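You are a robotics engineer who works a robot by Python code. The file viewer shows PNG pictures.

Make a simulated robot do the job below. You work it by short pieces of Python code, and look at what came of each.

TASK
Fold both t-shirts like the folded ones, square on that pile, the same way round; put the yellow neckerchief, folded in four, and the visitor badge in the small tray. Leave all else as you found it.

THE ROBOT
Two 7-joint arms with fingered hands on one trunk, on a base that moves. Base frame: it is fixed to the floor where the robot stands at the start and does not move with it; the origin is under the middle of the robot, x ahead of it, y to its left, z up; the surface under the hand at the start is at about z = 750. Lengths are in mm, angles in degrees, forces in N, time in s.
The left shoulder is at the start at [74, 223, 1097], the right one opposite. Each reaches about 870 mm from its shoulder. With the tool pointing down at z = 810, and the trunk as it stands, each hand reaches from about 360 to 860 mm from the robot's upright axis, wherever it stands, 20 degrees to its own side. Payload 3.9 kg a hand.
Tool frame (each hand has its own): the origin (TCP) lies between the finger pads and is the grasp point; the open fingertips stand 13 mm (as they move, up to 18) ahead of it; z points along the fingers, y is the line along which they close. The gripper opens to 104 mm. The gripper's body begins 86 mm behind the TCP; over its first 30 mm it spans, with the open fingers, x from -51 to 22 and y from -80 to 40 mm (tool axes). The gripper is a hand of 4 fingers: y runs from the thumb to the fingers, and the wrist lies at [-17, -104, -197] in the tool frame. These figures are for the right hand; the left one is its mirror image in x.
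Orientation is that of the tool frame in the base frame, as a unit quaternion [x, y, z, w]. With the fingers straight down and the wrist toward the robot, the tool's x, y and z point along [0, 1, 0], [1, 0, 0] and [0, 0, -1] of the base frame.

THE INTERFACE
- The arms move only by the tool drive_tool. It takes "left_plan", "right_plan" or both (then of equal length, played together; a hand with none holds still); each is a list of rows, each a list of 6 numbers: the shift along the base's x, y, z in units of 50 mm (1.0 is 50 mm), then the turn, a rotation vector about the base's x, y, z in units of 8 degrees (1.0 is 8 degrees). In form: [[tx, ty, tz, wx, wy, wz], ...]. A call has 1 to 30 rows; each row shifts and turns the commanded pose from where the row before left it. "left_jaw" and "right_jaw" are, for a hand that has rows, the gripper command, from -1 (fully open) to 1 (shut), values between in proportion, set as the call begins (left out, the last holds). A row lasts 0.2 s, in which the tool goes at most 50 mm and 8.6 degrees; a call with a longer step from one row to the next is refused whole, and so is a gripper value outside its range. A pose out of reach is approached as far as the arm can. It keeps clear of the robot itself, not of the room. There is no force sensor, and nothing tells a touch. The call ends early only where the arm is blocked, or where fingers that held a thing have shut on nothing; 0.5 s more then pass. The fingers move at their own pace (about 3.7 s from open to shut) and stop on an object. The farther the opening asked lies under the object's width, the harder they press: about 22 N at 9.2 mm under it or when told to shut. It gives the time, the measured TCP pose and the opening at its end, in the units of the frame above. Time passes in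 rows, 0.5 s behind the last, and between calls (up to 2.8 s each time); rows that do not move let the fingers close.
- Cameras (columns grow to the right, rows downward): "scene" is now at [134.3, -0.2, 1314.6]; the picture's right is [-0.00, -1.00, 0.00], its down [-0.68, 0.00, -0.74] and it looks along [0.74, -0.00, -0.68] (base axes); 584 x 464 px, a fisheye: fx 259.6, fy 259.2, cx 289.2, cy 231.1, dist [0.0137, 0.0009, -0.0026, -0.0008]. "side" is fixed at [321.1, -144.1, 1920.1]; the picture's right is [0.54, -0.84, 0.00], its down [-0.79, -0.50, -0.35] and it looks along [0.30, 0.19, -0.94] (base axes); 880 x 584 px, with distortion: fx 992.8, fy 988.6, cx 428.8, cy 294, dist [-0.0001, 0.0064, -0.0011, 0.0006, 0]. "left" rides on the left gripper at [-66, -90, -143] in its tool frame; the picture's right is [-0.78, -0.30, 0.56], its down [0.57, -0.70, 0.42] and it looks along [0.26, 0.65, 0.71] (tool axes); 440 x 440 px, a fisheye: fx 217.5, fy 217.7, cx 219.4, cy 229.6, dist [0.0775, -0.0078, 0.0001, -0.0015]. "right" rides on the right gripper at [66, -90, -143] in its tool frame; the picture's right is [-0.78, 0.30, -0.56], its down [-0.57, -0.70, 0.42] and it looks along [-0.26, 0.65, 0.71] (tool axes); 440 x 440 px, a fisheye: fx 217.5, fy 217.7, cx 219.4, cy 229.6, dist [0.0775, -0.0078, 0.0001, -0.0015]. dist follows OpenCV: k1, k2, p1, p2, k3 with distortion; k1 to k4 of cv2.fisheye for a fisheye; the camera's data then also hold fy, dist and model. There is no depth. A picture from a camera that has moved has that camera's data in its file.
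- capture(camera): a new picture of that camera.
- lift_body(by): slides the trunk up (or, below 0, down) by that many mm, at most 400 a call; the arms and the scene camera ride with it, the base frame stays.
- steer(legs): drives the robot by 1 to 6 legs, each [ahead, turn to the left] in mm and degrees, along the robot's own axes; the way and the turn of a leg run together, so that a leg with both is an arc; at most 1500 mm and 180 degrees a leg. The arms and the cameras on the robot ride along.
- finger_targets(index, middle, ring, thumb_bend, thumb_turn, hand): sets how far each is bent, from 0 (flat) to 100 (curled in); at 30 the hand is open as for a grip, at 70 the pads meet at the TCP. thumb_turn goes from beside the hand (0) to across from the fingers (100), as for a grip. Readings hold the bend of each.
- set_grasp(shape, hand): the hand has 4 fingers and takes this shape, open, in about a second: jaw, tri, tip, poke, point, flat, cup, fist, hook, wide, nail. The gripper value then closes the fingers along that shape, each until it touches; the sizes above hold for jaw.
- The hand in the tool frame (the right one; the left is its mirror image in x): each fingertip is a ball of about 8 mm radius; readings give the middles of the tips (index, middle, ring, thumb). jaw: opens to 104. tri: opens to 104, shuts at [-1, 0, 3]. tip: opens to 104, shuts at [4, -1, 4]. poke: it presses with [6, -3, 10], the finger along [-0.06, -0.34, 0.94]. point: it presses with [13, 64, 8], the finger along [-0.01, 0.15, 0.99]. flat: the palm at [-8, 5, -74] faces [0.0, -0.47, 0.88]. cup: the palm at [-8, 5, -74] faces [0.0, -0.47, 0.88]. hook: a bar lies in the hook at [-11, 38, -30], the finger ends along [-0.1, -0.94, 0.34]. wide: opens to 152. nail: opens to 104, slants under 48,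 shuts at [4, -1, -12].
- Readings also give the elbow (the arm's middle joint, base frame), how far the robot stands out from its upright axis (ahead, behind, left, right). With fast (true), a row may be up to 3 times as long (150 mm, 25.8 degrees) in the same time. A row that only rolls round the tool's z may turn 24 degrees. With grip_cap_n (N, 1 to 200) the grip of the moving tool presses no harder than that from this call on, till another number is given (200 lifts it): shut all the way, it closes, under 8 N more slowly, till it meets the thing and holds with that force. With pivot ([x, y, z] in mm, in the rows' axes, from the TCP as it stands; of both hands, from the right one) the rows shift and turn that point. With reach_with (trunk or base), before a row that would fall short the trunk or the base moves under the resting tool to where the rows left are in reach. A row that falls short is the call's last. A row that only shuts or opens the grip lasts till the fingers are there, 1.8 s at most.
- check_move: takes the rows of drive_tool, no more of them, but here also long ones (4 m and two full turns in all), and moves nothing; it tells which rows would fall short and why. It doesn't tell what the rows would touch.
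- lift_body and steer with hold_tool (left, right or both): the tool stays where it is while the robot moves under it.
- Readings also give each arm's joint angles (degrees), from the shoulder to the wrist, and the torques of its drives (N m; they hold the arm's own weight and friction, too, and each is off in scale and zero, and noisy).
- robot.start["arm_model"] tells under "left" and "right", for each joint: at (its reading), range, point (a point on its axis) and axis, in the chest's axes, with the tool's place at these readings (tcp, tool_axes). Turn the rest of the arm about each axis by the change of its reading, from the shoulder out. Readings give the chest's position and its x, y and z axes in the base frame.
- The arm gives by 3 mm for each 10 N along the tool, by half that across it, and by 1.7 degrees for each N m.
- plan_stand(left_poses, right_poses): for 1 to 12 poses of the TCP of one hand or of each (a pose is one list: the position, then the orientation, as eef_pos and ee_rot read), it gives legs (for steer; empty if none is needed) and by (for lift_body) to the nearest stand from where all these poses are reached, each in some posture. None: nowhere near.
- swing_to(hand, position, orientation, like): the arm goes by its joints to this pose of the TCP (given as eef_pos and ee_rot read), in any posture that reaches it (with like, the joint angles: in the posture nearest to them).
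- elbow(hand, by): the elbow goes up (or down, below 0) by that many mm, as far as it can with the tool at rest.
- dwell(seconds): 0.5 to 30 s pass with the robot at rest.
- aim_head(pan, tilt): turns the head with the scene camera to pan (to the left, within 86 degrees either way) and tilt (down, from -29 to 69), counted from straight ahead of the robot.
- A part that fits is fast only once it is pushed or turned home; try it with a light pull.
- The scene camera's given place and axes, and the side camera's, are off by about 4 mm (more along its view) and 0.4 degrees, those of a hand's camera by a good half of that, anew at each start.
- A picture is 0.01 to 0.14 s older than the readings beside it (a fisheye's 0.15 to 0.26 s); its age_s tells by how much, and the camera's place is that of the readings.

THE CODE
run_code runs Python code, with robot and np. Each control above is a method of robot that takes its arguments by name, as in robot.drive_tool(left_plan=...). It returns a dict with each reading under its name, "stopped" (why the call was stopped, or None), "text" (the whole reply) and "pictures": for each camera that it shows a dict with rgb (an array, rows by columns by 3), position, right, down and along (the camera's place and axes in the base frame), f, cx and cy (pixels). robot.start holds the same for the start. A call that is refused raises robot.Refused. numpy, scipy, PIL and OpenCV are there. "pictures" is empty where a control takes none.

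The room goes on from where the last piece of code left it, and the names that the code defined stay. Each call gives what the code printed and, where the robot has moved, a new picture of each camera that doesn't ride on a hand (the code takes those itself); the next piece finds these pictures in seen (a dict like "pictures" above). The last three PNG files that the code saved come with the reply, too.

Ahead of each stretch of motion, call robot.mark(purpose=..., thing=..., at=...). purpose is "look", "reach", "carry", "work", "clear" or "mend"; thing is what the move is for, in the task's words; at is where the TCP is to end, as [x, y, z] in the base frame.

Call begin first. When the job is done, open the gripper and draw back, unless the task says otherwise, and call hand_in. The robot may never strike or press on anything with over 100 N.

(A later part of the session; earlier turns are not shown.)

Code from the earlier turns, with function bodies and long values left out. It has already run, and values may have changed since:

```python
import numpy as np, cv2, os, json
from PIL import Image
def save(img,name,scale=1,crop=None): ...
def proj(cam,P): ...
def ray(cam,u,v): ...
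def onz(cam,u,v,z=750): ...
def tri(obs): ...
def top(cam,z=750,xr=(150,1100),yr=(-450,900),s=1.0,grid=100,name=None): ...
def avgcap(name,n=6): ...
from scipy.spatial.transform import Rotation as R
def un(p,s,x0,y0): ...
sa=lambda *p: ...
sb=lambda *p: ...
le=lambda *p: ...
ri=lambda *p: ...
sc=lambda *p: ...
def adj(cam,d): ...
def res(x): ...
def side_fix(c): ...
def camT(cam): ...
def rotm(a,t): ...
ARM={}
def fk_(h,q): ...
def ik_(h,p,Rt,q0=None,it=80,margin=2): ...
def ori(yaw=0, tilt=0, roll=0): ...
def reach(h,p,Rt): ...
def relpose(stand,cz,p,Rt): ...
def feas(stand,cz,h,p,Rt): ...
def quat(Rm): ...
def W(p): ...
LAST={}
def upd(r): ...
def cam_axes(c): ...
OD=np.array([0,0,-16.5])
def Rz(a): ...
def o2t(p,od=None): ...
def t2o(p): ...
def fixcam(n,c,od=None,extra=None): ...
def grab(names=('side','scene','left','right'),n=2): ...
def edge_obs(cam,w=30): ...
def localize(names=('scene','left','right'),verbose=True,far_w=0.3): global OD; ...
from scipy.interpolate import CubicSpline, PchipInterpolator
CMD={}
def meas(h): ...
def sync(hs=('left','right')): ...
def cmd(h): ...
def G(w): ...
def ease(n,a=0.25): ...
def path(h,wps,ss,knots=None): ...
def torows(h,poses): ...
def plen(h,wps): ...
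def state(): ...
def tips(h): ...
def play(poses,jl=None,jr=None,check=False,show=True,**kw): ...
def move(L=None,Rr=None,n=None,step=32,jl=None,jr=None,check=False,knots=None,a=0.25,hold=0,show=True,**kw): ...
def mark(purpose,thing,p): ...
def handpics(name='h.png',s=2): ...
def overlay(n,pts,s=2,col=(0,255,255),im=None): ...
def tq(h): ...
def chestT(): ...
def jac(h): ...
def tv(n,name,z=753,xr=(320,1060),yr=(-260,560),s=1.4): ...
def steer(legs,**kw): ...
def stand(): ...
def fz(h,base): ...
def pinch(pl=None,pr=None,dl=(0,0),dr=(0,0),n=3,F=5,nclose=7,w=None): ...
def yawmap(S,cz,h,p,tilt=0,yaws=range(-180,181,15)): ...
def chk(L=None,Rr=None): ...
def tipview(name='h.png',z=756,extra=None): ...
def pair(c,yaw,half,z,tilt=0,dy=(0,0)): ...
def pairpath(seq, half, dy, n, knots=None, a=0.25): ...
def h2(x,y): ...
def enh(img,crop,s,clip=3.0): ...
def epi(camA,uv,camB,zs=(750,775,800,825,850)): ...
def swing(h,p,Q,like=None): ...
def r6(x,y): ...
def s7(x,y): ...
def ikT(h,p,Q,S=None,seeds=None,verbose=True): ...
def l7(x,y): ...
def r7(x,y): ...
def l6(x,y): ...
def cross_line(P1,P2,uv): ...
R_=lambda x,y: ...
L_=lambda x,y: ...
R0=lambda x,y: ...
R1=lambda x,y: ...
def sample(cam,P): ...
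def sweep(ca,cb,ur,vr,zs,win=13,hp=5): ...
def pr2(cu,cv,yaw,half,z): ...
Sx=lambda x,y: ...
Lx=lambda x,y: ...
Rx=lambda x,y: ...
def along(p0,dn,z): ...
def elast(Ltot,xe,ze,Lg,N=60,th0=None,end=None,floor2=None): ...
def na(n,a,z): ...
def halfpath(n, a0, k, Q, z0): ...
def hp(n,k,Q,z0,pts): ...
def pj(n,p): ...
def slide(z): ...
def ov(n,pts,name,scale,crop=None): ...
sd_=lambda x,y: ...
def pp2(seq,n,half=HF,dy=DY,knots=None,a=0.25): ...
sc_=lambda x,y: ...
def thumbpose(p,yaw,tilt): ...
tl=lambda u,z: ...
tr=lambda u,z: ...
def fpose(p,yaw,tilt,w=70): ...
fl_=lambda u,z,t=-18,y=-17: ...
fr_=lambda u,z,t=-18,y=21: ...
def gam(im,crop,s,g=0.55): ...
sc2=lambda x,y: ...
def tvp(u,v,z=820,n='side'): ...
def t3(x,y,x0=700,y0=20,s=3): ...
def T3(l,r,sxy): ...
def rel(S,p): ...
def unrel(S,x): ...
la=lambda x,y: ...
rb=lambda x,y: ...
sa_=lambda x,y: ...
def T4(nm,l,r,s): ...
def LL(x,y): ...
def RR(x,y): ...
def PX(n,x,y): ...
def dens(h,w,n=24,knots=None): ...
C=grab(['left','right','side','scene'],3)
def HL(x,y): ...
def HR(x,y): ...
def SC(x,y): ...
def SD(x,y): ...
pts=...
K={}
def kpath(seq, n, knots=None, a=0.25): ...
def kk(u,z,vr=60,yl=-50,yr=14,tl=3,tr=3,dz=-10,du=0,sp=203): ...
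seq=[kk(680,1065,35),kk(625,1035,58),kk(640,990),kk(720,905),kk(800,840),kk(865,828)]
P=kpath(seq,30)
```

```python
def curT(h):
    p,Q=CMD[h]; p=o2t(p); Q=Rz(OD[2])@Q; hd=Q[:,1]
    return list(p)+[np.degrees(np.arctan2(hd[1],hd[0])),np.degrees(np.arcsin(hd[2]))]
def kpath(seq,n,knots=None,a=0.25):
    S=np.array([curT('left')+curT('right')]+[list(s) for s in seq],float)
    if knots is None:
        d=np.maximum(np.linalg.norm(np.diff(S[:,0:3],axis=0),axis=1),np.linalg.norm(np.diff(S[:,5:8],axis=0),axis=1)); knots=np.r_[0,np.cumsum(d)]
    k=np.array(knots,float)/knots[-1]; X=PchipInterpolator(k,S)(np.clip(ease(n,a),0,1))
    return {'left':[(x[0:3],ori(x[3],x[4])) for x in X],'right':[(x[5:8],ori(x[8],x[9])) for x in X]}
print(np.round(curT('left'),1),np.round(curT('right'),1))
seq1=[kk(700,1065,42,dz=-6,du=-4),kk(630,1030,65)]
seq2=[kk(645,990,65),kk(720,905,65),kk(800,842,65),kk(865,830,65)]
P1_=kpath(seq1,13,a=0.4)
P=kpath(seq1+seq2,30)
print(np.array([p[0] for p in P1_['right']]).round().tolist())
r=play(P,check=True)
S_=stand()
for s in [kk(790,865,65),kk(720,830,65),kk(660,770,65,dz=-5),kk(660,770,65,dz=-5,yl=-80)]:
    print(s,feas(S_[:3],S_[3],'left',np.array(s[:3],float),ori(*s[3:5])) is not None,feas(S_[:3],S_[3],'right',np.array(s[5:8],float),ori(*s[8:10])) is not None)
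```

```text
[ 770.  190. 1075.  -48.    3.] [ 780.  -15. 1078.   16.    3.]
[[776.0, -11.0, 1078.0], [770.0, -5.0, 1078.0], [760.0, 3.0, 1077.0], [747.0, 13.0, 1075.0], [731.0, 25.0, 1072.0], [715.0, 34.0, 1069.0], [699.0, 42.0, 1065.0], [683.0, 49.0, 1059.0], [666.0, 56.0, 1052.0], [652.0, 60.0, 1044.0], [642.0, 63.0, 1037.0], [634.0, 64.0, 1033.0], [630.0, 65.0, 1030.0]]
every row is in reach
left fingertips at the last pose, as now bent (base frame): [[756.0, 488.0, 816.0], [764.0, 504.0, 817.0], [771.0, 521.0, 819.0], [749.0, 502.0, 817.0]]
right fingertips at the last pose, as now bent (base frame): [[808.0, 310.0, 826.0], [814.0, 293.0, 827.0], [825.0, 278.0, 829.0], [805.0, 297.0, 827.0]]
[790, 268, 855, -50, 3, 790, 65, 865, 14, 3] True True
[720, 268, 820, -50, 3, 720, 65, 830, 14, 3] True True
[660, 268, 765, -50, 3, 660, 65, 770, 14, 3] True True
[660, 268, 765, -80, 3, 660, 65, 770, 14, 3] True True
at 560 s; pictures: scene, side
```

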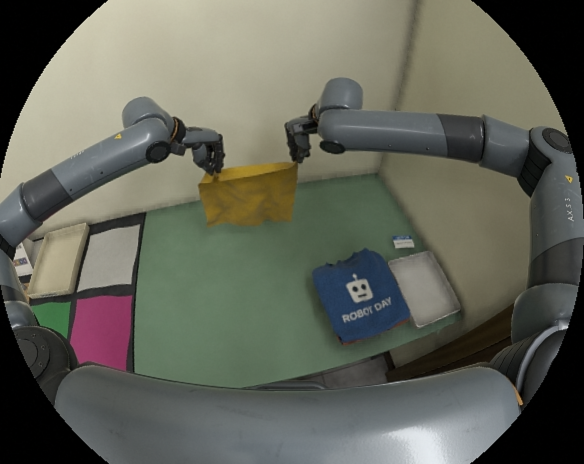

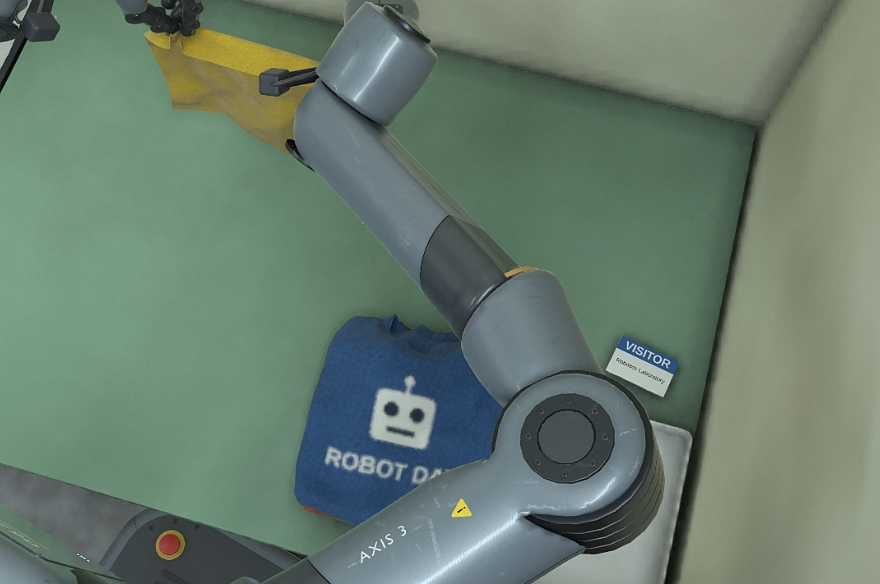

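```python
mark('work','yellow neckerchief',[865,65,830])
play(P1_)
C=grab(['left','right','side','scene'],1); handpics('h.png')
```

```text
left [ 629.9  267.6 1019.5] err [-0.1 -0.4 -0.5] rot err 0.3 w 0.0 q [-19.6, 108.1, 3.1, 144.0, 66.9, -28.2, 29.8] tq [7.31, 7.65, 6.6, -0.84, -0.83, 0.43, -0.02]
right [ 629.5   66.8 1030. ] err [-0.5  1.8  0. ] rot err 0.5 w 0.0 q [87.3, 58.1, -94.8, 132.7, 39.9, -58.1, 85.2] tq [12.47, 4.1, 7.45, 0.64, -1.49, -0.13, -0.08]
at 564 s; pictures: scene, side, h.png
```

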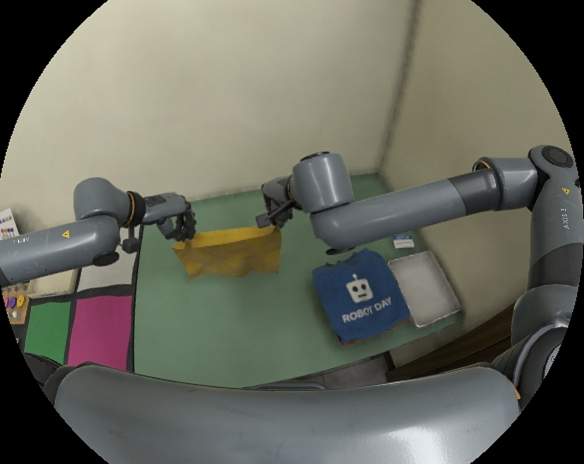

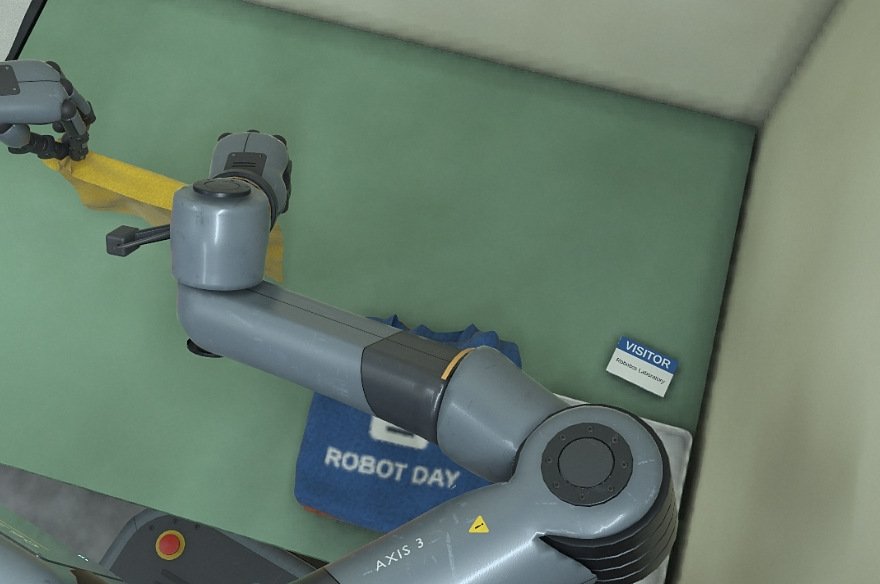

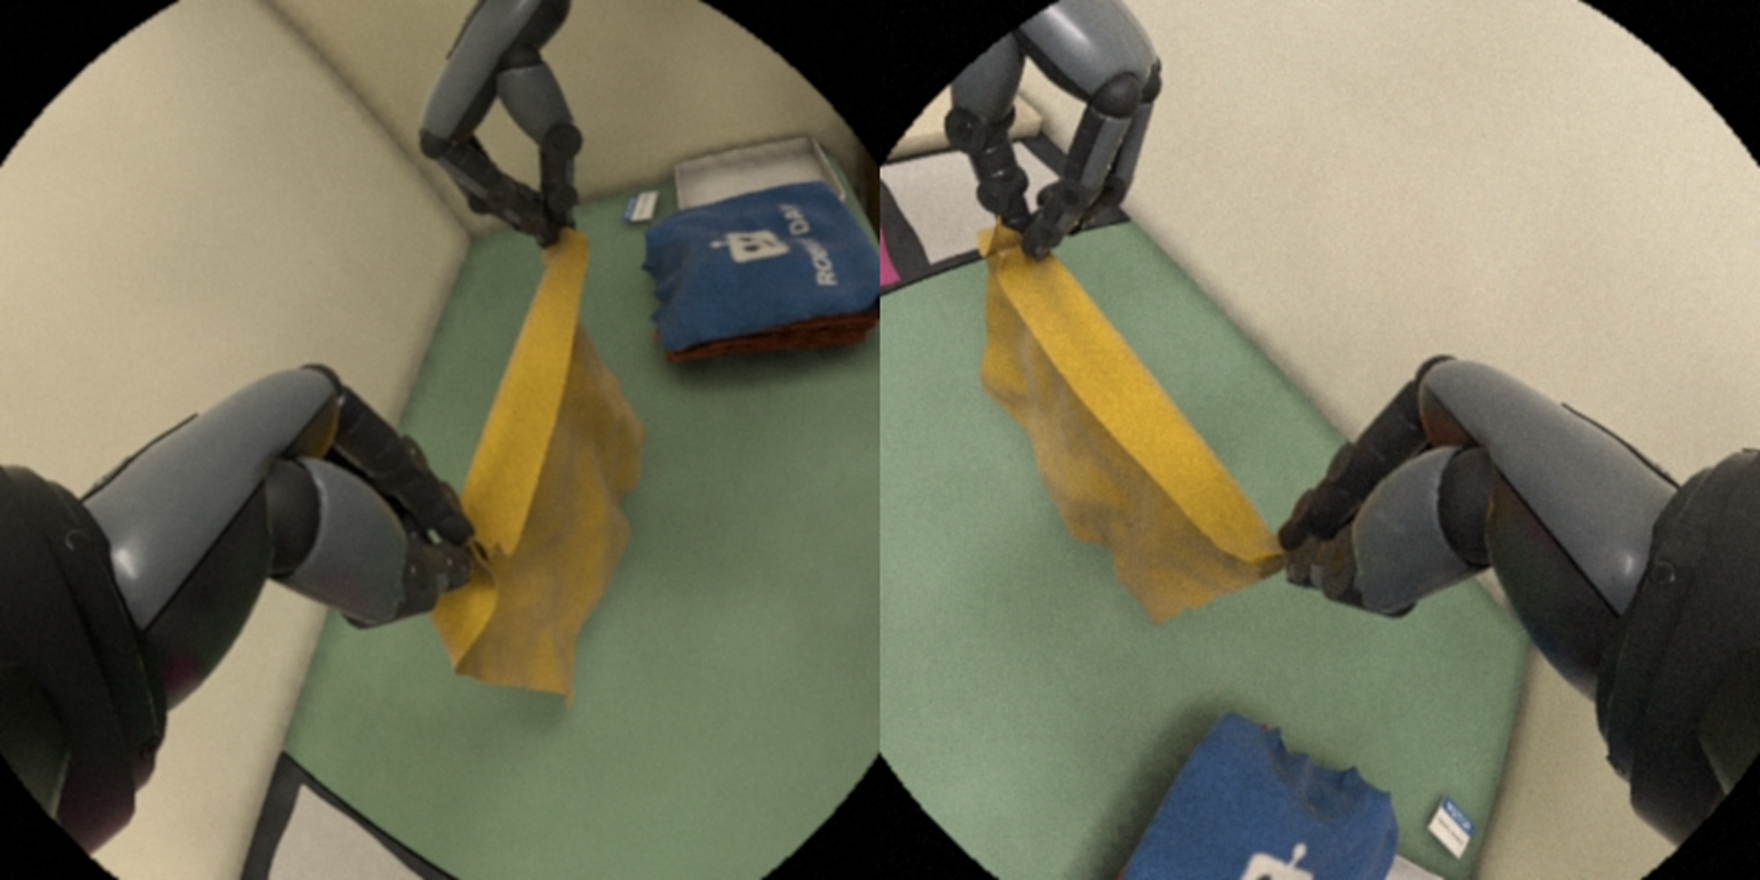

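```python
seq2=[kk(655,992,65),kk(735,915,65),kk(812,850,65),kk(875,832,65)]
P=kpath(seq2,20)
play(P)
C=grab(['left','right','side','scene'],2); handpics('h.png')
tv('scene','t1.png',z=753,xr=(540,960),yr=(-20,420),s=2.2)
```

```text
left [681.9 268.2 952.5] err [-193.1    0.2  130.5] rot err 0.2 w 0.0 q [-66.8, 130.9, 30.4, 118.3, 8.2, -1.1, 89.2] tq [9.5, -0.63, 6.2, -1.86, 0.03, -0.23, -0.06]
right [693.2  67.1 951.6] err [-181.8    2.1  119.6] rot err 0.3 w 0.0 q [81.3, 47.4, -98.9, 113.9, 33.9, -49.6, 83.8] tq [13.92, 4.99, 8.0, 0.96, -1.34, -0.19, 0.0]
at 568 s; pictures: scene, side, h.png, t1.png
```

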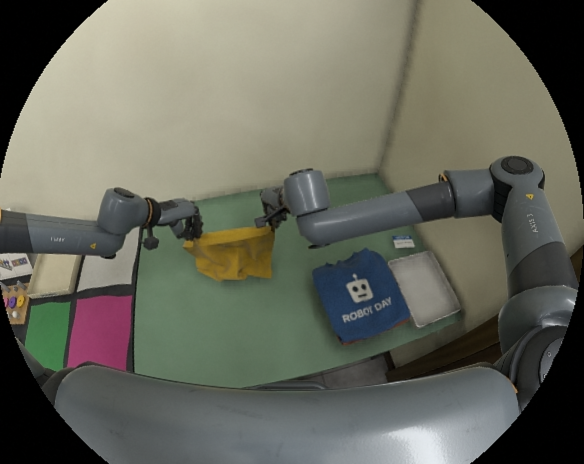

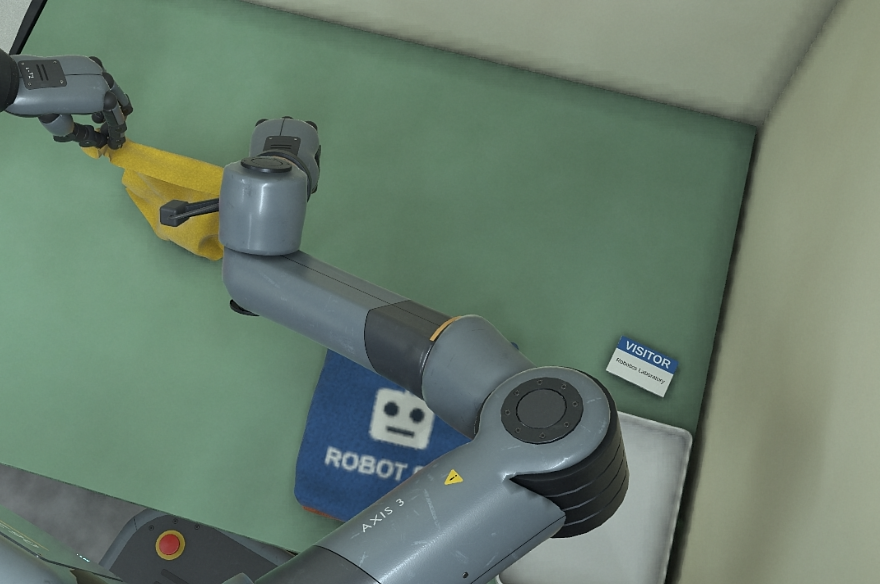

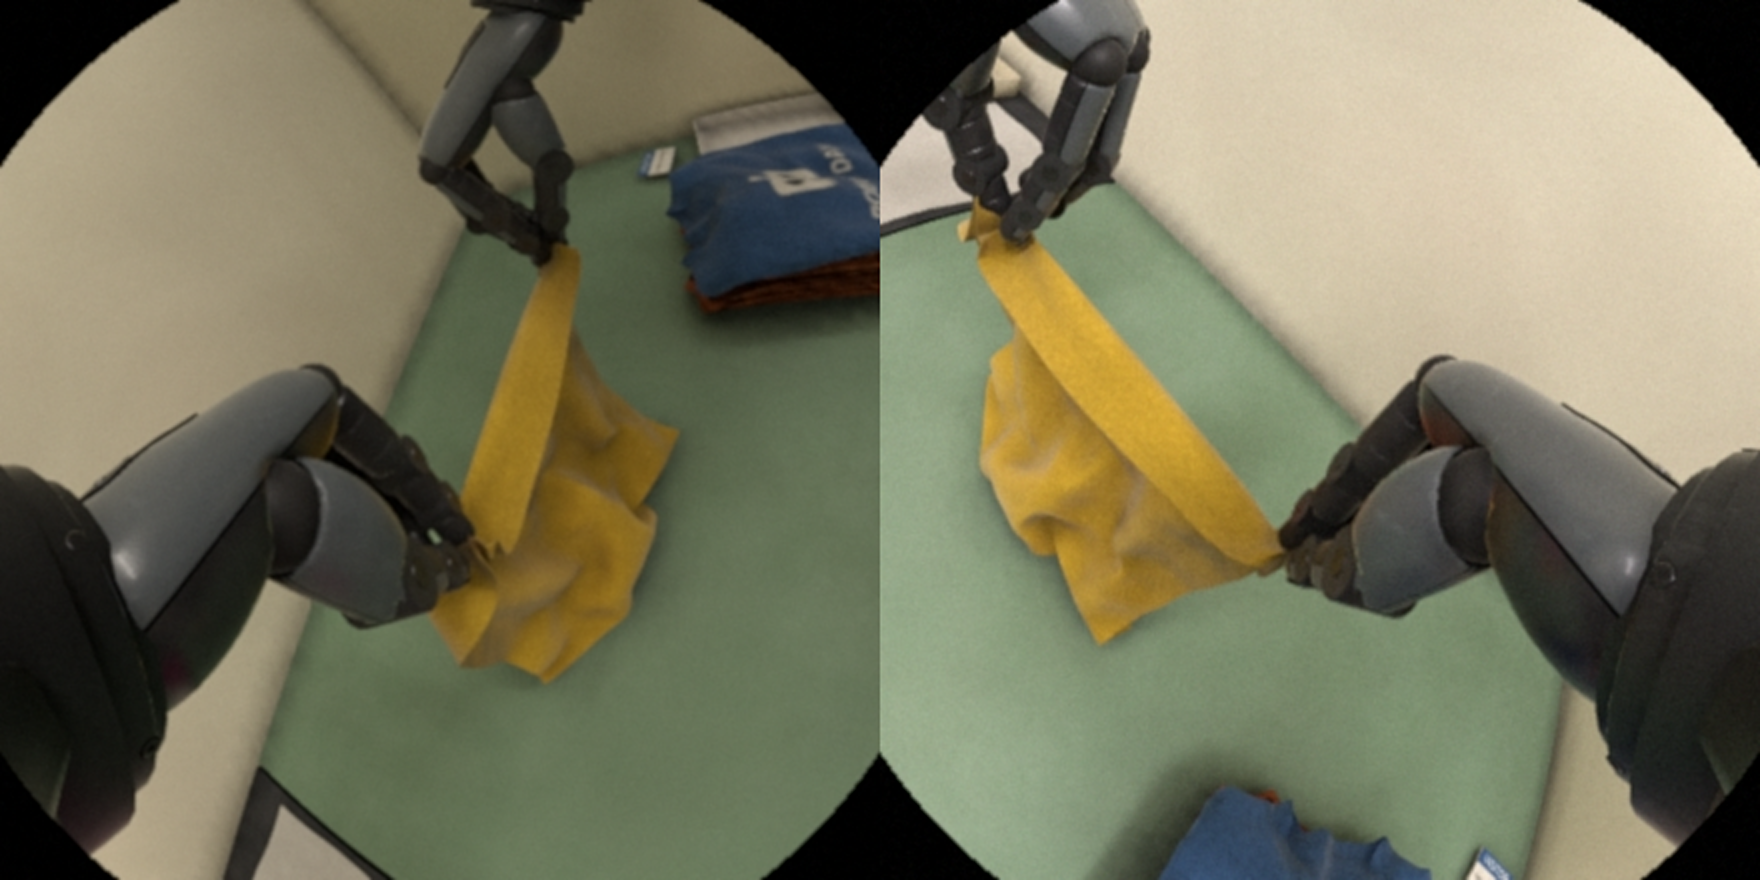

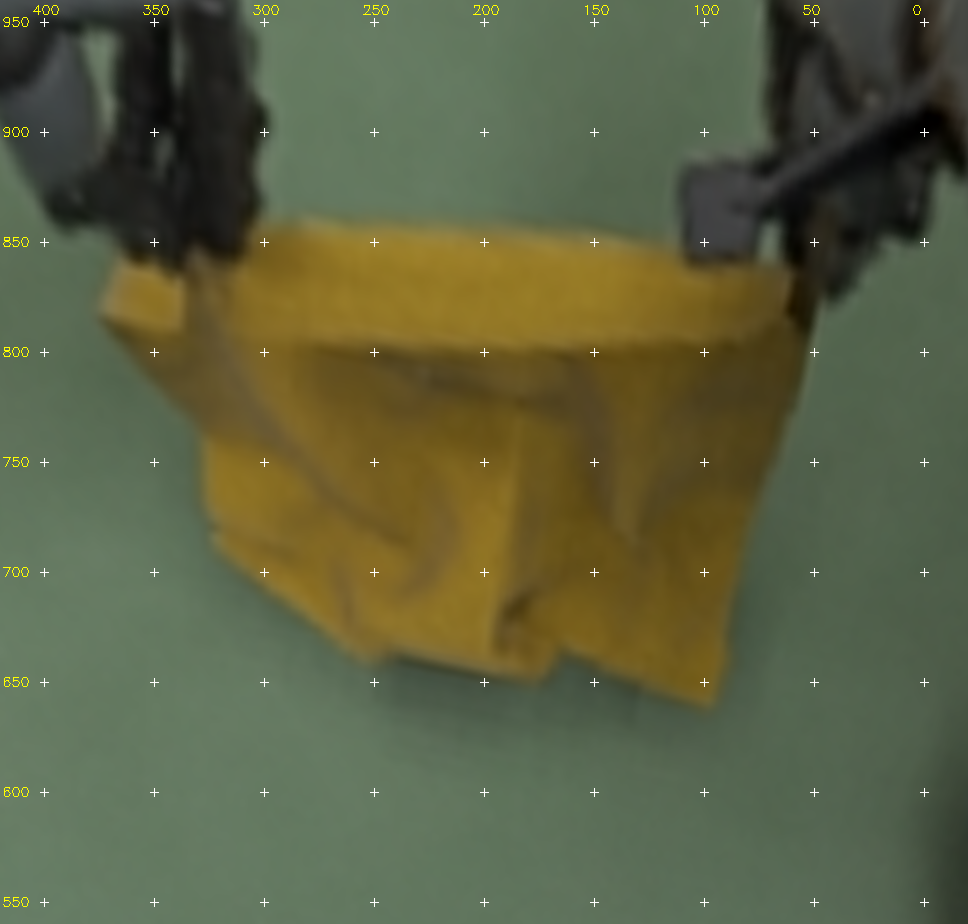

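```python
print(LAST['txt'][:1800]); sync()
print(LAST['left_elbow'],o2t(LAST['left_elbow']))
print({j['range'] if isinstance(j['range'],tuple) else tuple(j['range']) for j in robot.start['arm_model']['left']['joints']} if 'joints' in robot.start['arm_model']['left'] else robot.start['arm_model']['left'])
```

```text
time_s: 567.1
left_eef_pos: [578.4, 446.1, 952.5]
left_ee_rot: [0.882, 0.47, 0.012, 0.024]
left_grip_width: 0.0
left_shape: jaw
left_bend: [70.0, 71.0, 72.0, 70.0, 100.0]
left_fingertips: [[-7.4, 7.7, 4.1], [11.6, 3.8, 3.6], [29.4, 0.9, 0.8], [1.0, -7.3, 2.5]]
left_joint angles: [-66.8, 130.9, 30.4, 118.3, 8.2, -1.1, 89.2]
left_joint torques: [9.5, -0.63, 6.2, -1.86, 0.03, -0.23, -0.06]
left_elbow: [256.0, 653.9, 1363.0]
left hand out of reach, approached as far as the arm can: row 7 (row 7: joint 1 at its end (1 is at the shoulder); short by 17.0 mm and 0.0 degrees)
right_eef_pos: [645.6, 256.3, 951.6]
right_ee_rot: [0.497, 0.867, 0.024, 0.011]
right_grip_width: 0.0
right_shape: jaw
right_bend: [70.0, 72.0, 72.0, 70.0, 100.0]
right_fingertips: [[7.3, 1.4, 4.2], [-11.1, -2.3, 3.0], [-28.7, 0.3, 0.7], [-2.4, -8.2, 3.6]]
right_joint angles: [81.3, 47.4, -98.9, 113.9, 33.9, -49.6, 83.8]
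right_joint torques: [13.92, 4.99, 8.0, 0.96, -1.34, -0.19, 0.0]
right_elbow: [473.1, -138.0, 1258.0]
left joints allow a turn about the tool's z of: [50.0, -70.0]
right joints allow a turn about the tool's z of: [120.0, -40.0]
trunk travel left (down, up): [-701.0, 239.0]
robot x, y, heading: [101.9, 182.9, 3.5]
stands out: [590.0, 240.0, 540.0, 420.0]
chest position: [102.6, 186.8, 1248.6]
chest axes: [[0.9983, 0.0585, -0.0002], [-0.0585, 0.9983, -0.0004], [0.0001, 0.0004, 1.0]]
head pan, tilt: [-0.1, 52.0]
[256.0, 653.9, 1363.0] [ 430.73  558.05 1363.  ]
{'at': [11.52, 36.39, 1.3, 138.22, 32.65, -105.91, 28.59], 'range': [[-66.0, 170.0], [-23.0, 147.0], [-147.0, 147.0], [2.0, 144.0], [-164.0, 164.0], [-115.0, 115.0], [-172.0, 172.0]], 'point': [[69.9, 153.5, 0.1], [74.0, 222.9, 0.5], [90.3, 273.9, -67.8], [157.7, 391.6, -220.9], [238.9, 351.6, -153.2], [381.1, 297.6, 32.2], [414.0, 297.7, -11.9]], 'axis': [[0.0, -0.9553, -0.2956], [0.9798, -0.059, 0.1909], [-0.1887, -0.5877, 0.7867], [0.088, -0.808, -0.5825], [-0.5109, 0.4654, -0.7227], [-0.3873, -0.8752, -0.2898], [-0.5979, -0.0008, 0.8015]], 'slides': [False, False, False, False, False, False, False], 'tcp': [484.5, 281.2, -165.0], 'tool_axes': [[0.0043, 1.0, 0.0042], [1.0, -0.0043, -0.0049], [-0.0048, 0.0043, -1.0]]}
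at 568 s; pictures: none, as the robot has not moved
```

```python
S_=stand(); print(S_)
def sols(h,p,Q,S=None,N=80,seed=0):
    S=stand() if S is None else S
    rp=relpose(S[:3],S[3],np.array(p,float),Q); rng=np.random.default_rng(seed); rg=np.array(robot.start['arm_model'][h]['range']); out=[]
    for i in range(N):
        s=rg[:,0]+(rg[:,1]-rg[:,0])*rng.uniform(.15,.85,7)
        q,e,pts=ik_(h,rp[0],rp[1],s,60)
        if e<1.5: out.append(np.r_[q,pts[3]])
    out=np.array(out); return out[np.argsort(out[:,9])] if len(out) else out
np.set_printoptions(suppress=True,linewidth=160)
print(sols('left',*meas('left')).round())
```

```text
[ 152.5   152.71  -12.93 1248.6 ]
[[   4.    3.    6.  127.   28.  -98.  -30.  119.  238. -286.]
 [   3.    4.    6.  127.   29.  -97.  -29.  117.  247. -286.]
 [   3.    6.    5.  127.   31.  -96.  -27.  114.  256. -285.]
 [   3.    9.   21.  115. -140.   94.  136.  115.  279. -282.]
 [   8.   -9.   12.  126.   19. -103.  -39.  137.  181. -280.]
 [   1.   14.    2.  128.   36.  -91.  -21.  105.  296. -279.]
 [   1.   17.    1.  128.   37.  -90.  -20.  103.  306. -277.]
 [   0.   19.    1.  129.   39.  -89.  -18.  101.  318. -273.]
 [   2.   17.   17.  114. -134.   89.  142.  109.  317. -272.]
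 [   0.   20.    0.  129.   39.  -88.  -18.  100.  324. -271.]
 [  13.  -17.   38.  119. -162.  104.  115.  152.  153. -271.]
 [  12.  -17.   17.  125.   12. -105.  -47.  153.  143. -268.]
 [  14.  -20.   19.  125.   10. -106.  -49.  158.  130. -262.]
 [  14.  -21.   20.  124.    9. -106.  -50.  160.  126. -260.]
 [  14.  -21.   20.  124.    8. -106.  -50.  160.  125. -259.]
 [  -1.   28.   -2.  129.   43.  -83.  -13.   95.  358. -256.]
 [  -1.   29.   -2.  129.   44.  -83.  -12.   95.  361. -254.]
 [  -2.   40.   -6.  130.   49.  -75.   -6.   91.  408. -223.]
 [  -2.   42.   -6.  130.   50.  -74.   -5.   91.  413. -219.]
 [  -2.   42.   -6.  130.   50.  -73.   -5.   91.  414. -218.]
 [  -2.   49.   -9.  130.   52.  -68.   -1.   92.  438. -194.]
 [   2.   62.   -7.  111. -107.   57.  163.  109.  476. -138.]
 [   3.   66.  -10.  111. -104.   54.  164.  112.  483. -122.]
 [   1.   68.  -17.  131.   58.  -53.    8.  103.  488. -115.]
 [   2.   69.  -18.  131.   58.  -52.    9.  104.  490. -110.]
 [   2.   70.  -18.  131.   58.  -51.   10.  105.  492. -106.]
 [  17.   85.  -33.  111.  -92.   37.  168.  136.  506.  -29.]
 [  19.   86.  -36.  112.  -91.   35.  168.  139.  506.  -20.]
 [  25.   92.  -49.  132.   58.  -31.   25.  137.  507.    6.]
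 [  27.   93.  -51.  132.   58.  -30.   25.  138.  507.   11.]
 [  30.   94.  -55.  133.   57.  -29.   27.  141.  506.   17.]
 [  41.   94.  -63.  113.  -83.   26.  167.  156.  502.   27.]
 [  46.   94.  -68.  113.  -82.   25.  167.  158.  501.   34.]
 [ 117.  -20.  142.  114.  -51.  -81. -116.  312.   33.   66.]
 [  75.   95. -102.  113.  -75.   17.  162.  173.  492.   69.]
 [  75.   97. -106.  132.   46.  -18.   41.  163.  494.   69.]
 [ 118.  -20.  143.  114.  -52.  -81. -117.  313.   35.   70.]
 [  78.   95. -106.  113.  -74.   16.  162.  175.  490.   72.]
 [  79.   97. -112.  132.   44.  -17.   43.  166.  493.   74.]
 [  81.   97. -114.  132.   44.  -17.   43.  166.  492.   76.]
 [ 119.  -18.  144.  114.  -53.  -79. -118.  315.   39.   77.]
 [  82.   97. -115.  132.   44.  -17.   44.  167.  491.   77.]
 [  91.   94. -121.  114.  -68.   13.  157.  183.  484.   88.]
 [  99.   92. -131.  114.  -62.   10.  152.  188.  479.   98.]
 [ 101.   94. -138.  129.   29.  -11.   60.  180.  481.  100.]
 [ 102.   93. -139.  129.   28.  -10.   61.  181.  481.  101.]]
at 568 s; pictures: none, as the robot has not moved
```

```python
P=kpath([kk(655,995,65),kk(628,1030,65,yl=-52)],8)
r=play(P,check=True)
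if 'every row' in r['text']:
    mark('mend','yellow neckerchief',[628,268,1020]); play(P); print(LAST['left_elbow'])
```

```text
every row is in reach
left fingertips at the last pose, as now bent (base frame): [[528.0, 421.0, 1016.0], [536.0, 437.0, 1017.0], [544.0, 454.0, 1019.0], [522.0, 436.0, 1018.0]]
right fingertips at the last pose, as now bent (base frame): [[582.0, 242.0, 1026.0], [588.0, 224.0, 1027.0], [599.0, 210.0, 1029.0], [579.0, 229.0, 1027.0]]
left [ 628.  268. 1020.] err [ 0. -0.  0.] rot err 0.2 w 0.0 q [-15.9, 132.8, -13.1, 136.3, 9.0, 2.2, 92.7] tq [7.79, 7.23, 4.4, -2.22, 0.14, -0.31, 0.0]
right [ 628.9   64.3 1030.2] err [ 0.9 -0.7  0.2] rot err 0.1 w 0.0 q [87.9, 58.3, -95.0, 132.9, 40.6, -58.4, 85.1] tq [12.86, 3.43, 7.51, 0.75, -1.31, -0.44, 0.03]
[201.0, 636.0, 1428.0]
at 570 s; pictures: scene, side
```

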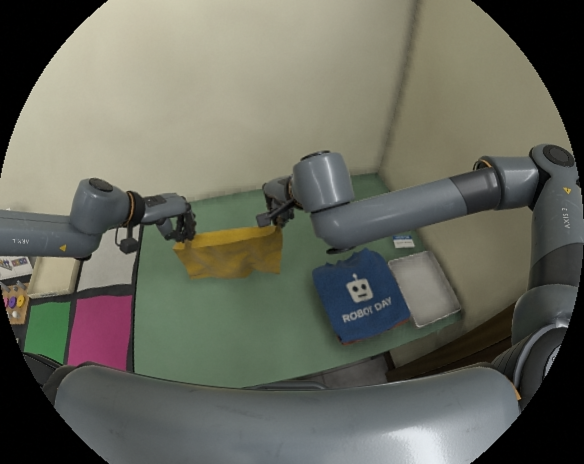

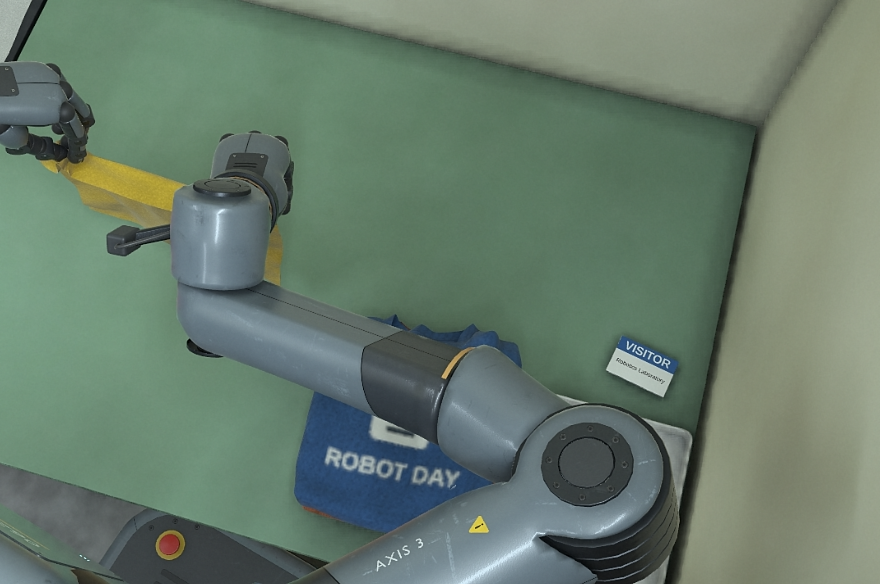

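```python
def selfmotion(h,q0,p=None,Q=None,sgn=-1,N=200,ds=2.0):
    q=np.array(q0,float); m=ARM[h]
    t0,R0,_,_=fk_(h,q)
    if p is not None:
        S=stand(); a=relpose(S[:3],S[3],np.array(p,float),Q); t1,R1=a
        for s in np.linspace(0,1,12):
            Rm=R.from_rotvec(s*R.from_matrix(R1@R0.T).as_rotvec()).as_matrix()@R0
            q,e,_=ik_(h,t0+(t1-t0)*s,Rm,q,30,margin=0)
        t0,R0=t1,R1
    out=[];prev=None
    for i in range(N):
        t,Rm,pts,axs=fk_(h,q); J=np.vstack([np.cross(axs,t-pts).T,200*axs.T])
        nv=np.linalg.svd(J)[2][-1]
        if prev is None:
            z1=fk_(h,q+nv*.1)[2][3][2]
            if (z1-pts[3][2])*sgn<0: nv=-nv
        elif nv@prev<0: nv=-nv
        prev=nv; out.append(np.r_[q,pts[3]]); q=q+nv*ds
        for _ in range(3):
            t,Rm,pts,axs=fk_(h,q); J=np.vstack([np.cross(axs,t-pts).T,200*axs.T]); e=np.r_[t0-t,200*R.from_matrix(R0@Rm.T).as_rotvec()]
            q=q+np.degrees(np.linalg.pinv(J)@e)
    return np.array(out)
q0=LAST['left_joint angles']
print(selfmotion('left',q0)[::8].round())
```

```text
[[ -16.  133.  -13.  136.    9.    2.   93.  125.  443.  180.]
 [ -17.  132.  -12.  134.   -2.    4.  104.  125.  446.  177.]
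 [ -17.  131.  -11.  132.  -14.    6.  114.  125.  449.  173.]
 [ -18.  129.   -9.  130.  -25.    8.  125.  124.  454.  167.]
 [ -19.  127.   -7.  128.  -36.   10.  136.  122.  460.  158.]
 [ -20.  124.   -3.  126.  -47.   14.  146.  119.  468.  146.]
 [ -24.  120.    3.  124.  -57.   18.  154.  115.  478.  130.]
 [ -31.  116.   12.  123.  -63.   21.  159.  111.  486.  115.]
 [ -42.  114.   24.  122.  -66.   23.  161.  108.  489.  106.]
 [ -53.  114.   35.  121.  -68.   24.  162.  107.  490.  102.]
 [ -64.  113.   46.  121.  -69.   25.  162.  106.  491.   99.]
 [ -75.  113.   57.  120.  -70.   25.  163.  106.  492.   97.]
 [ -87.  113.   69.  120.  -72.   25.  163.  105.  492.   96.]
 [ -98.  113.   80.  120.  -73.   26.  163.  105.  492.   94.]
 [-109.  113.   91.  119.  -74.   26.  163.  104.  493.   93.]
 [-121.  113.  102.  119.  -75.   27.  164.  104.  493.   92.]
 [-132.  113.  113.  120.  -77.   27.  164.  104.  494.   90.]
 [-144.  113.  124.  120.  -78.   27.  164.  103.  494.   88.]
 [-155.  113.  136.  121.  -79.   28.  164.  103.  495.   86.]
 [-166.  114.  147.  121.  -81.   29.  165.  102.  496.   81.]
 [-177.  116.  158.  122.  -83.   30.  166.  100.  498.   74.]
 [-186.  120.  169.  122.  -86.   34.  166.   94.  500.   54.]
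 [-191.  128.  177.  123.  -92.   42.  167.   83.  500.   13.]
 [-192.  139.  182.  123.  -98.   51.  166.   73.  492.  -36.]
 [-191.  150.  185.  123. -104.   60.  163.   66.  473.  -86.]]
at 570 s; pictures: none, as the robot has not moved
```

```python
print(selfmotion('left',q0,sgn=1)[::6].round()[:24])
for p,yw_ in [([628,268,995],-52),([628,268,995],-62),([628,290,995],-62)]:
    X=selfmotion('left',q0,p,ori(yw_,3),sgn=1); print(p,yw_); print(X[::8].round()[:14])
```

```text
[[ -16.  133.  -13.  136.    9.    2.   93.  125.  443.  180.]
 [ -15.  133.  -13.  138.   18.    1.   85.  124.  442.  182.]
 [ -15.  133.  -13.  139.   26.   -0.   76.  124.  442.  182.]
 [ -14.  133.  -12.  141.   35.   -2.   68.  123.  443.  182.]
 [ -14.  132.  -12.  142.   43.   -4.   60.  121.  445.  180.]
 [ -13.  131.  -11.  143.   52.   -6.   52.  119.  449.  176.]
 [ -12.  128.  -10.  144.   60.   -9.   44.  115.  456.  167.]
 [ -11.  124.   -9.  144.   66.  -14.   37.  109.  468.  150.]
 [  -7.  117.  -11.  145.   70.  -20.   31.  102.  483.  125.]
 [   0.  114.  -17.  145.   70.  -23.   29.   98.  491.  109.]
 [   9.  113.  -26.  146.   70.  -24.   28.   97.  493.  104.]
 [  17.  112.  -34.  146.   70.  -25.   28.   97.  495.  102.]
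 [  26.  112.  -43.  147.   69.  -25.   28.   97.  495.  100.]
 [  34.  112.  -52.  147.   68.  -25.   28.   97.  496.   99.]
 [  42.  112.  -60.  148.   68.  -26.   27.   97.  497.   98.]
 [  50.  112.  -69.  148.   67.  -26.   27.   97.  497.   98.]
 [  58.  112.  -78.  148.   66.  -26.   27.   96.  497.   97.]
 [  67.  112.  -87.  148.   66.  -26.   27.   96.  497.   96.]
 [  75.  112.  -95.  148.   65.  -26.   27.   96.  498.   96.]
 [  83.  112. -104.  148.   64.  -27.   27.   96.  498.   95.]
 [  91.  112. -113.  148.   63.  -27.   27.   96.  498.   95.]
 [  99.  112. -122.  148.   63.  -27.   26.   96.  498.   94.]
 [ 107.  112. -130.  147.   62.  -27.   26.   95.  498.   94.]
 [ 116.  112. -139.  147.   62.  -27.   26.   95.  498.   93.]]
[628, 268, 995] -52
[[ -28.  129.   -5.  134.    8.   -1.   90.  135.  457.  157.]
 [ -29.  129.   -4.  132.   -4.    1.  101.  136.  457.  157.]
 [ -30.  128.   -2.  130.  -15.    3.  112.  137.  458.  154.]
 [ -31.  127.   -0.  128.  -26.    5.  123.  136.  460.  151.]
 [ -33.  126.    3.  126.  -36.    7.  134.  135.  464.  145.]
 [ -36.  124.    8.  124.  -47.   10.  144.  132.  470.  136.]
 [ -41.  121.   15.  122.  -56.   13.  152.  128.  476.  125.]
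 [ -49.  118.   25.  121.  -62.   16.  157.  124.  482.  113.]
 [ -60.  117.   36.  120.  -66.   18.  159.  121.  486.  105.]
 [ -70.  116.   48.  119.  -69.   19.  161.  119.  488.  100.]
 [ -81.  115.   59.  119.  -71.   20.  162.  117.  489.   95.]
 [ -93.  115.   70.  118.  -73.   21.  162.  116.  491.   92.]
 [-104.  115.   81.  118.  -75.   22.  163.  115.  492.   88.]
 [-115.  115.   92.  118.  -76.   23.  163.  114.  492.   85.]]
[628, 268, 995] -62
[[-32. 129.  -1. 130.   6.   9.  84. 142. 455. 156.]
 [-30. 131.  -3. 132.  18.   7.  74. 144. 450. 163.]
 [-29. 133.  -3. 134.  29.   6.  64. 145. 445. 169.]
 [-28. 134.  -3. 136.  41.   5.  53. 147. 439. 175.]
 [-27. 136.  -3. 137.  53.   5.  43. 149. 434. 181.]
 [-26. 138.  -2. 138.  66.   5.  33. 152. 426. 188.]
 [-26. 141.  -1. 139.  78.   6.  24. 158. 413. 199.]
 [-26. 150.  -1. 139.  88.  13.  19. 173. 378. 220.]
 [-27. 161.  -3. 139.  93.  23.  20. 191. 329. 239.]
 [-28. 172.  -5. 139.  97.  33.  21. 209. 277. 246.]
 [-30. 184.  -7. 139. 101.  43.  24. 224. 223. 243.]
 [-32. 195.  -9. 138. 105.  53.  26. 237. 171. 227.]
 [-35. 206. -12. 138. 109.  63.  29. 246. 123. 202.]
 [-38. 216. -15. 138. 114.  73.  33. 251.  80. 168.]]
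[628, 290, 995] -62
[[-24. 128. -10. 129.   4.  11.  83. 128. 460. 156.]
 [-23. 130. -11. 132.  16.  10.  73. 131. 453. 164.]
 [-23. 132. -12. 134.  28.  10.  63. 134. 446. 173.]
 [-22. 135. -11. 135.  40.   9.  53. 138. 438. 181.]
 [-22. 138. -11. 137.  52.  10.  43. 143. 428. 191.]
 [-23. 141.  -9. 138.  64.  11.  34. 150. 413. 202.]
 [-23. 148.  -8. 139.  76.  15.  26. 162. 388. 218.]
 [-25. 157.  -8. 139.  85.  23.  23. 181. 347. 236.]
 [-27. 168.  -9. 139.  91.  33.  22. 201. 298. 245.]
 [-30. 179. -11. 138.  96.  43.  23. 221. 246. 244.]
 [-32. 190. -12. 138. 101.  53.  25. 237. 194. 231.]
 [-36. 201. -15. 138. 105.  63.  27. 250. 146. 208.]
 [-40. 212. -18. 137. 110.  72.  30. 259. 103. 176.]
 [-45. 221. -22. 137. 115.  81.  33. 264.  67. 136.]]
at 570 s; pictures: none, as the robot has not moved
```

```python
def fkT(h,q):
    S=stand(); t,Rm,pts,_=fk_(h,np.array(q,float)); Q=R.from_euler('z',S[2],degrees=True).as_matrix()
    return Q@t+[S[0],S[1],S[3]],Q@Rm,pts@Q.T+[S[0],S[1],S[3]]
pR=meas('right')[0]; q0=np.array(LAST['left_joint angles'])
print(fkT('left',q0)[0],meas('left')[0])
def dev(qa,qb):
    X=[fkT('left',qa+(qb-qa)*s) for s in np.linspace(0,1,11)]
    P=np.array([x[0] for x in X]); line=P[0]+(P[-1]-P[0])*np.linspace(0,1,11)[:,None]
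    ang=max(np.degrees(R.from_matrix(x[1]@X[0][1].T).magnitude()) for x in X)
    return (P-line)[5].round(),np.linalg.norm(P-pR,axis=1).max().round(),round(ang)
for p,yw_ in [([630,264,1002],-52)]:
    X=sols('left',p,ori(yw_,3),N=160)
    for x in X:
        if x[1]>40 and x[0]<60: print(x.round(),dev(q0,x[:7]))
```

```text
[ 627.73  267.66 1020.62] [ 628.01  267.99 1020.  ]
[  -5.   60.    5.  123. -106.   66.  166.   81.  476. -143.] (array([-68., -63.,  58.]), np.float64(204.0), 27)
[  -5.   61.    5.  123. -106.   66.  166.   81.  477. -141.] (array([-68., -63.,  57.]), np.float64(204.0), 27)
[  -5.   74.   -0.  123. -100.   56.  169.   85.  501.  -84.] (array([-56., -55.,  48.]), np.float64(204.0), 21)
[  9. 100. -24. 124. -83.  32. 170. 108. 508.  43.] (array([-20., -25.,  33.]), np.float64(204.0), 9)
[  9. 100. -24. 124. -83.  32. 170. 108. 508.  44.] (array([-20., -24.,  33.]), np.float64(204.0), 9)
[ 10. 100. -25. 124. -83.  32. 170. 108. 508.  45.] (array([-20., -24.,  33.]), np.float64(204.0), 9)
[ 13. 101. -29. 124. -82.  31. 170. 110. 507.  51.] (array([-18., -21.,  33.]), np.float64(204.0), 9)
[ 26. 104. -43. 125. -80.  28. 169. 114. 504.  66.] (array([-10., -11.,  34.]), np.float64(204.0), 7)
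[ 41. 106. -59. 126. -79.  26. 169. 117. 502.  75.] (array([-3., -2., 36.]), np.float64(204.0), 7)
[ 45. 106. -63. 126. -79.  26. 169. 118. 501.  77.] (array([-2.,  0., 36.]), np.float64(204.0), 7)
[ 57. 106. -76. 126. -79.  25. 168. 119. 500.  82.] (array([ 3.,  6., 38.]), np.float64(211.0), 7)
[-64. 114.  42. 139.  62. -22.  32. 108. 491.  98.] (array([  8., -30.,   1.]), np.float64(204.0), 4)
[-64. 114.  42. 139.  62. -22.  32. 108. 491.  98.] (array([  8., -30.,   1.]), np.float64(204.0), 4)
[-64. 114.  42. 139.  62. -22.  32. 108. 491.  98.] (array([  8., -30.,   1.]), np.float64(204.0), 4)
[-64. 114.  42. 139.  62. -22.  32. 108. 491.  98.] (array([  8., -30.,   1.]), np.float64(204.0), 4)
[-64. 114.  42. 139.  62. -22.  32. 108. 491.  98.] (array([  8., -30.,   1.]), np.float64(204.0), 4)
[-64. 114.  42. 139.  62. -22.  32. 108. 491.  98.] (array([  8., -30.,   1.]), np.float64(204.0), 4)
[-64. 114.  42. 139.  62. -22.  32. 108. 491.  98.] (array([  8., -30.,   1.]), np.float64(204.0), 4)
[-64. 114.  42. 139.  62. -22.  33. 108. 491.  98.] (array([  8., -30.,   1.]), np.float64(204.0), 4)
[-63. 114.  41. 139.  62. -22.  33. 108. 491.  98.] (array([  8., -30.,   1.]), np.float64(204.0), 4)
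[-61. 114.  39. 140.  62. -22.  33. 109. 491.  99.] (array([  9., -29.,   2.]), np.float64(204.0), 4)
[-64. 116.  43. 120. -68.  20. 161. 121. 486. 104.] (array([-28., -47.,   7.]), np.float64(204.0), 9)
[-64. 117.  43. 120. -68.  20. 162. 121. 486. 104.] (array([-28., -47.,   7.]), np.float64(204.0), 9)
[-64. 117.  43. 120. -68.  20. 162. 121. 486. 104.] (array([-28., -47.,   7.]), np.float64(204.0), 9)
[-64. 117.  43. 120. -68.  20. 162. 121. 486. 104.] (array([-28., -47.,   7.]), np.float64(204.0), 9)
[-64. 117.  43. 120. -68.  20. 162. 121. 486. 104.] (array([-28., -47.,   7.]), np.float64(204.0), 9)
[-63. 117.  41. 120. -68.  20. 161. 122. 486. 105.] (array([-27., -46.,   7.]), np.float64(204.0), 9)
[-39. 116.  17. 141.  61. -19.  36. 113. 486. 111.] (array([ 14., -15.,   7.]), np.float64(204.0), 4)
[-32. 118.  10. 141.  59. -17.  39. 116. 482. 121.] (array([ 14., -11.,   7.]), np.float64(204.0), 3)
[-32. 119.   9. 141.  59. -17.  39. 117. 481. 122.] (array([ 14., -10.,   8.]), np.float64(204.0), 3)
[-42. 120.  19. 122. -59.  15. 155. 128. 477. 123.] (array([-13., -28.,   8.]), np.float64(204.0), 5)
[-31. 119.   7. 141.  58. -16.  40. 118. 479. 125.] (array([ 13., -10.,   7.]), np.float64(204.0), 3)
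[-30. 119.   7. 141.  58. -16.  40. 118. 479. 125.] (array([13., -9.,  7.]), np.float64(204.0), 3)
[-40. 121.  16. 122. -57.  14. 154. 129. 475. 127.] (array([-11., -25.,   8.]), np.float64(204.0), 5)
[-30. 120.   6. 141.  57. -15.  41. 118. 478. 127.] (array([13., -9.,  7.]), np.float64(204.0), 3)
[-39. 122.  14. 122. -55.  14. 152. 130. 474. 129.] (array([-10., -23.,   8.]), np.float64(204.0), 4)
[-38. 122.  13. 123. -54.  13. 151. 130. 473. 131.] (array([ -9., -22.,   7.]), np.float64(204.0), 4)
[-37. 123.  12. 123. -53.  13. 150. 131. 472. 133.] (array([ -8., -20.,   7.]), np.float64(204.0), 4)
[-28. 122.   4. 141.  54. -13.  45. 121. 474. 134.] (array([11., -8.,  7.]), np.float64(204.0), 3)
[-27. 123.   2. 141.  52. -12.  47. 123. 471. 139.] (array([10., -7.,  6.]), np.float64(204.0), 2)
[-32. 127.   3. 125. -37.   8. 136. 136. 462. 148.] (array([ -2., -10.,   4.]), np.float64(204.0), 2)
[-29. 129.  -1. 128. -22.   5. 121. 137. 456. 157.] (array([-0., -4.,  2.]), np.float64(204.0), 1)
[-29. 129.  -1. 129. -21.   4. 120. 137. 456. 158.] (array([-0., -3.,  2.]), np.float64(204.0), 0)
[-28. 130.  -3. 130. -14.   3. 113. 138. 454. 160.] (array([-0., -2.,  1.]), np.float64(204.0), 0)
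[-28. 130.  -3. 130. -12.   3. 111. 138. 454. 160.] (array([-0., -1.,  0.]), np.float64(204.0), 0)
at 570 s; pictures: none, as the robot has not moved
```

```python
for p,yw_ in [([640,266,1008],-50)]:
    X=sols('left',p,ori(yw_,3),N=200,seed=1)
    for x in X:
        if 40<x[1]<106 and x[0]<60 and x[4]>0: print(x.round(),dev(q0,x[:7]))
```

```text
[  -6.   63.   -3.  142.   59.  -66.   10.   77.  481. -134.] (array([68., 19., 33.]), np.float64(237.0), 20)
[  -6.   69.   -4.  142.   61.  -61.   12.   78.  493. -106.] (array([64., 17., 32.]), np.float64(233.0), 18)
[  -6.   69.   -4.  142.   61.  -61.   12.   78.  494. -106.] (array([64., 17., 32.]), np.float64(233.0), 18)
[  -6.   69.   -4.  142.   61.  -61.   12.   78.  494. -106.] (array([64., 17., 32.]), np.float64(233.0), 18)
[  -6.   69.   -4.  142.   61.  -61.   12.   78.  494. -105.] (array([64., 17., 31.]), np.float64(233.0), 18)
[  -6.   69.   -4.  142.   61.  -61.   12.   78.  494. -105.] (array([64., 17., 31.]), np.float64(233.0), 18)
[  -6.   69.   -4.  142.   61.  -61.   12.   78.  494. -105.] (array([64., 17., 31.]), np.float64(233.0), 18)
[  -6.   70.   -4.  142.   61.  -60.   13.   78.  494. -105.] (array([64., 17., 31.]), np.float64(233.0), 18)
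[  -6.   70.   -4.  142.   61.  -60.   13.   78.  494. -105.] (array([64., 17., 31.]), np.float64(233.0), 18)
[  -6.   70.   -4.  142.   61.  -60.   13.   78.  494. -105.] (array([64., 17., 31.]), np.float64(233.0), 18)
[  -6.   70.   -4.  142.   61.  -60.   13.   78.  494. -105.] (array([64., 17., 31.]), np.float64(233.0), 18)
[  -6.   70.   -4.  142.   61.  -60.   13.   78.  494. -105.] (array([64., 17., 31.]), np.float64(233.0), 18)
[  -6.   70.   -4.  142.   61.  -60.   13.   78.  494. -104.] (array([64., 17., 31.]), np.float64(233.0), 18)
[  -6.   70.   -4.  142.   61.  -60.   13.   78.  494. -104.] (array([64., 17., 31.]), np.float64(233.0), 18)
[  -6.   70.   -4.  142.   61.  -60.   13.   78.  494. -104.] (array([64., 17., 31.]), np.float64(233.0), 18)
[  -6.   70.   -4.  142.   61.  -60.   13.   78.  494. -104.] (array([64., 17., 31.]), np.float64(233.0), 18)
[  -6.   70.   -4.  142.   61.  -60.   13.   78.  494. -104.] (array([64., 17., 31.]), np.float64(233.0), 18)
[  -6.   70.   -4.  142.   61.  -60.   13.   78.  494. -104.] (array([64., 17., 31.]), np.float64(233.0), 18)
[  -6.   70.   -4.  142.   61.  -60.   13.   78.  494. -104.] (array([64., 17., 31.]), np.float64(233.0), 18)
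[  -6.   70.   -4.  142.   61.  -60.   13.   78.  494. -104.] (array([64., 17., 31.]), np.float64(233.0), 18)
[  -6.   70.   -4.  142.   61.  -60.   13.   78.  494. -104.] (array([64., 17., 31.]), np.float64(233.0), 18)
[  -6.   70.   -4.  142.   61.  -60.   13.   78.  494. -104.] (array([64., 17., 31.]), np.float64(233.0), 18)
[  -6.   70.   -4.  142.   61.  -60.   13.   79.  494. -103.] (array([64., 17., 31.]), np.float64(233.0), 18)
[  -6.   70.   -4.  142.   61.  -60.   13.   79.  494. -103.] (array([64., 17., 31.]), np.float64(233.0), 18)
at 570 s; pictures: none, as the robot has not moved
```

```python
for p in ([642,250,1008],[642,240,1008]):
    X=selfmotion('left',[-6,69,-4,142,61,-61,12],p,ori(-50,3),sgn=1,N=30)
    print(p)
    for x in X[::4]: print(x.round(),dev(q0,x[:7]))
```

```text
[642, 250, 1008]
[  -2.   68.   -9.  142.   58.  -62.   15.   93.  490. -113.] (array([65., 24., 32.]), np.float64(231.0), 19)
[ -1.  74. -10. 142.  60. -57.  18.  95. 499. -86.] (array([61., 22., 30.]), np.float64(228.0), 18)
[ -0.  79. -12. 142.  61. -53.  20.  98. 506. -60.] (array([58., 21., 29.]), np.float64(225.0), 17)
[  1.  85. -15. 142.  62. -48.  23. 101. 510. -34.] (array([54., 20., 28.]), np.float64(223.0), 15)
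[  3.  90. -18. 142.  62. -44.  25. 105. 512. -10.] (array([51., 20., 27.]), np.float64(222.0), 14)
[  7.  94. -22. 143.  62. -40.  27. 109. 511.  11.] (array([48., 21., 27.]), np.float64(222.0), 14)
[ 11.  97. -27. 143.  62. -37.  29. 112. 510.  28.] (array([46., 22., 27.]), np.float64(223.0), 13)
[ 15.  99. -32. 143.  61. -35.  31. 114. 508.  40.] (array([45., 24., 27.]), np.float64(225.0), 13)
[642, 240, 1008]
[   1.   67.  -11.  142.   57.  -63.   17.  102.  488. -116.] (array([66., 28., 31.]), np.float64(230.0), 20)
[  2.  73. -13. 142.  58. -58.  19. 104. 497. -90.] (array([62., 26., 30.]), np.float64(227.0), 18)
[  3.  78. -16. 142.  59. -54.  22. 107. 504. -64.] (array([59., 25., 29.]), np.float64(225.0), 17)
[  5.  84. -18. 142.  60. -49.  25. 110. 508. -39.] (array([56., 25., 29.]), np.float64(223.0), 16)
[  8.  88. -22. 143.  60. -45.  27. 114. 510. -16.] (array([53., 25., 28.]), np.float64(223.0), 15)
[ 11.  92. -26. 143.  60. -42.  29. 117. 510.   4.] (array([50., 26., 28.]), np.float64(223.0), 15)
[ 15.  95. -31. 143.  60. -39.  31. 120. 509.  20.] (array([49., 27., 28.]), np.float64(224.0), 14)
[ 20.  97. -37. 143.  59. -37.  33. 123. 508.  32.] (array([48., 29., 29.]), np.float64(226.0), 14)
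at 570 s; pictures: none, as the robot has not moved
```

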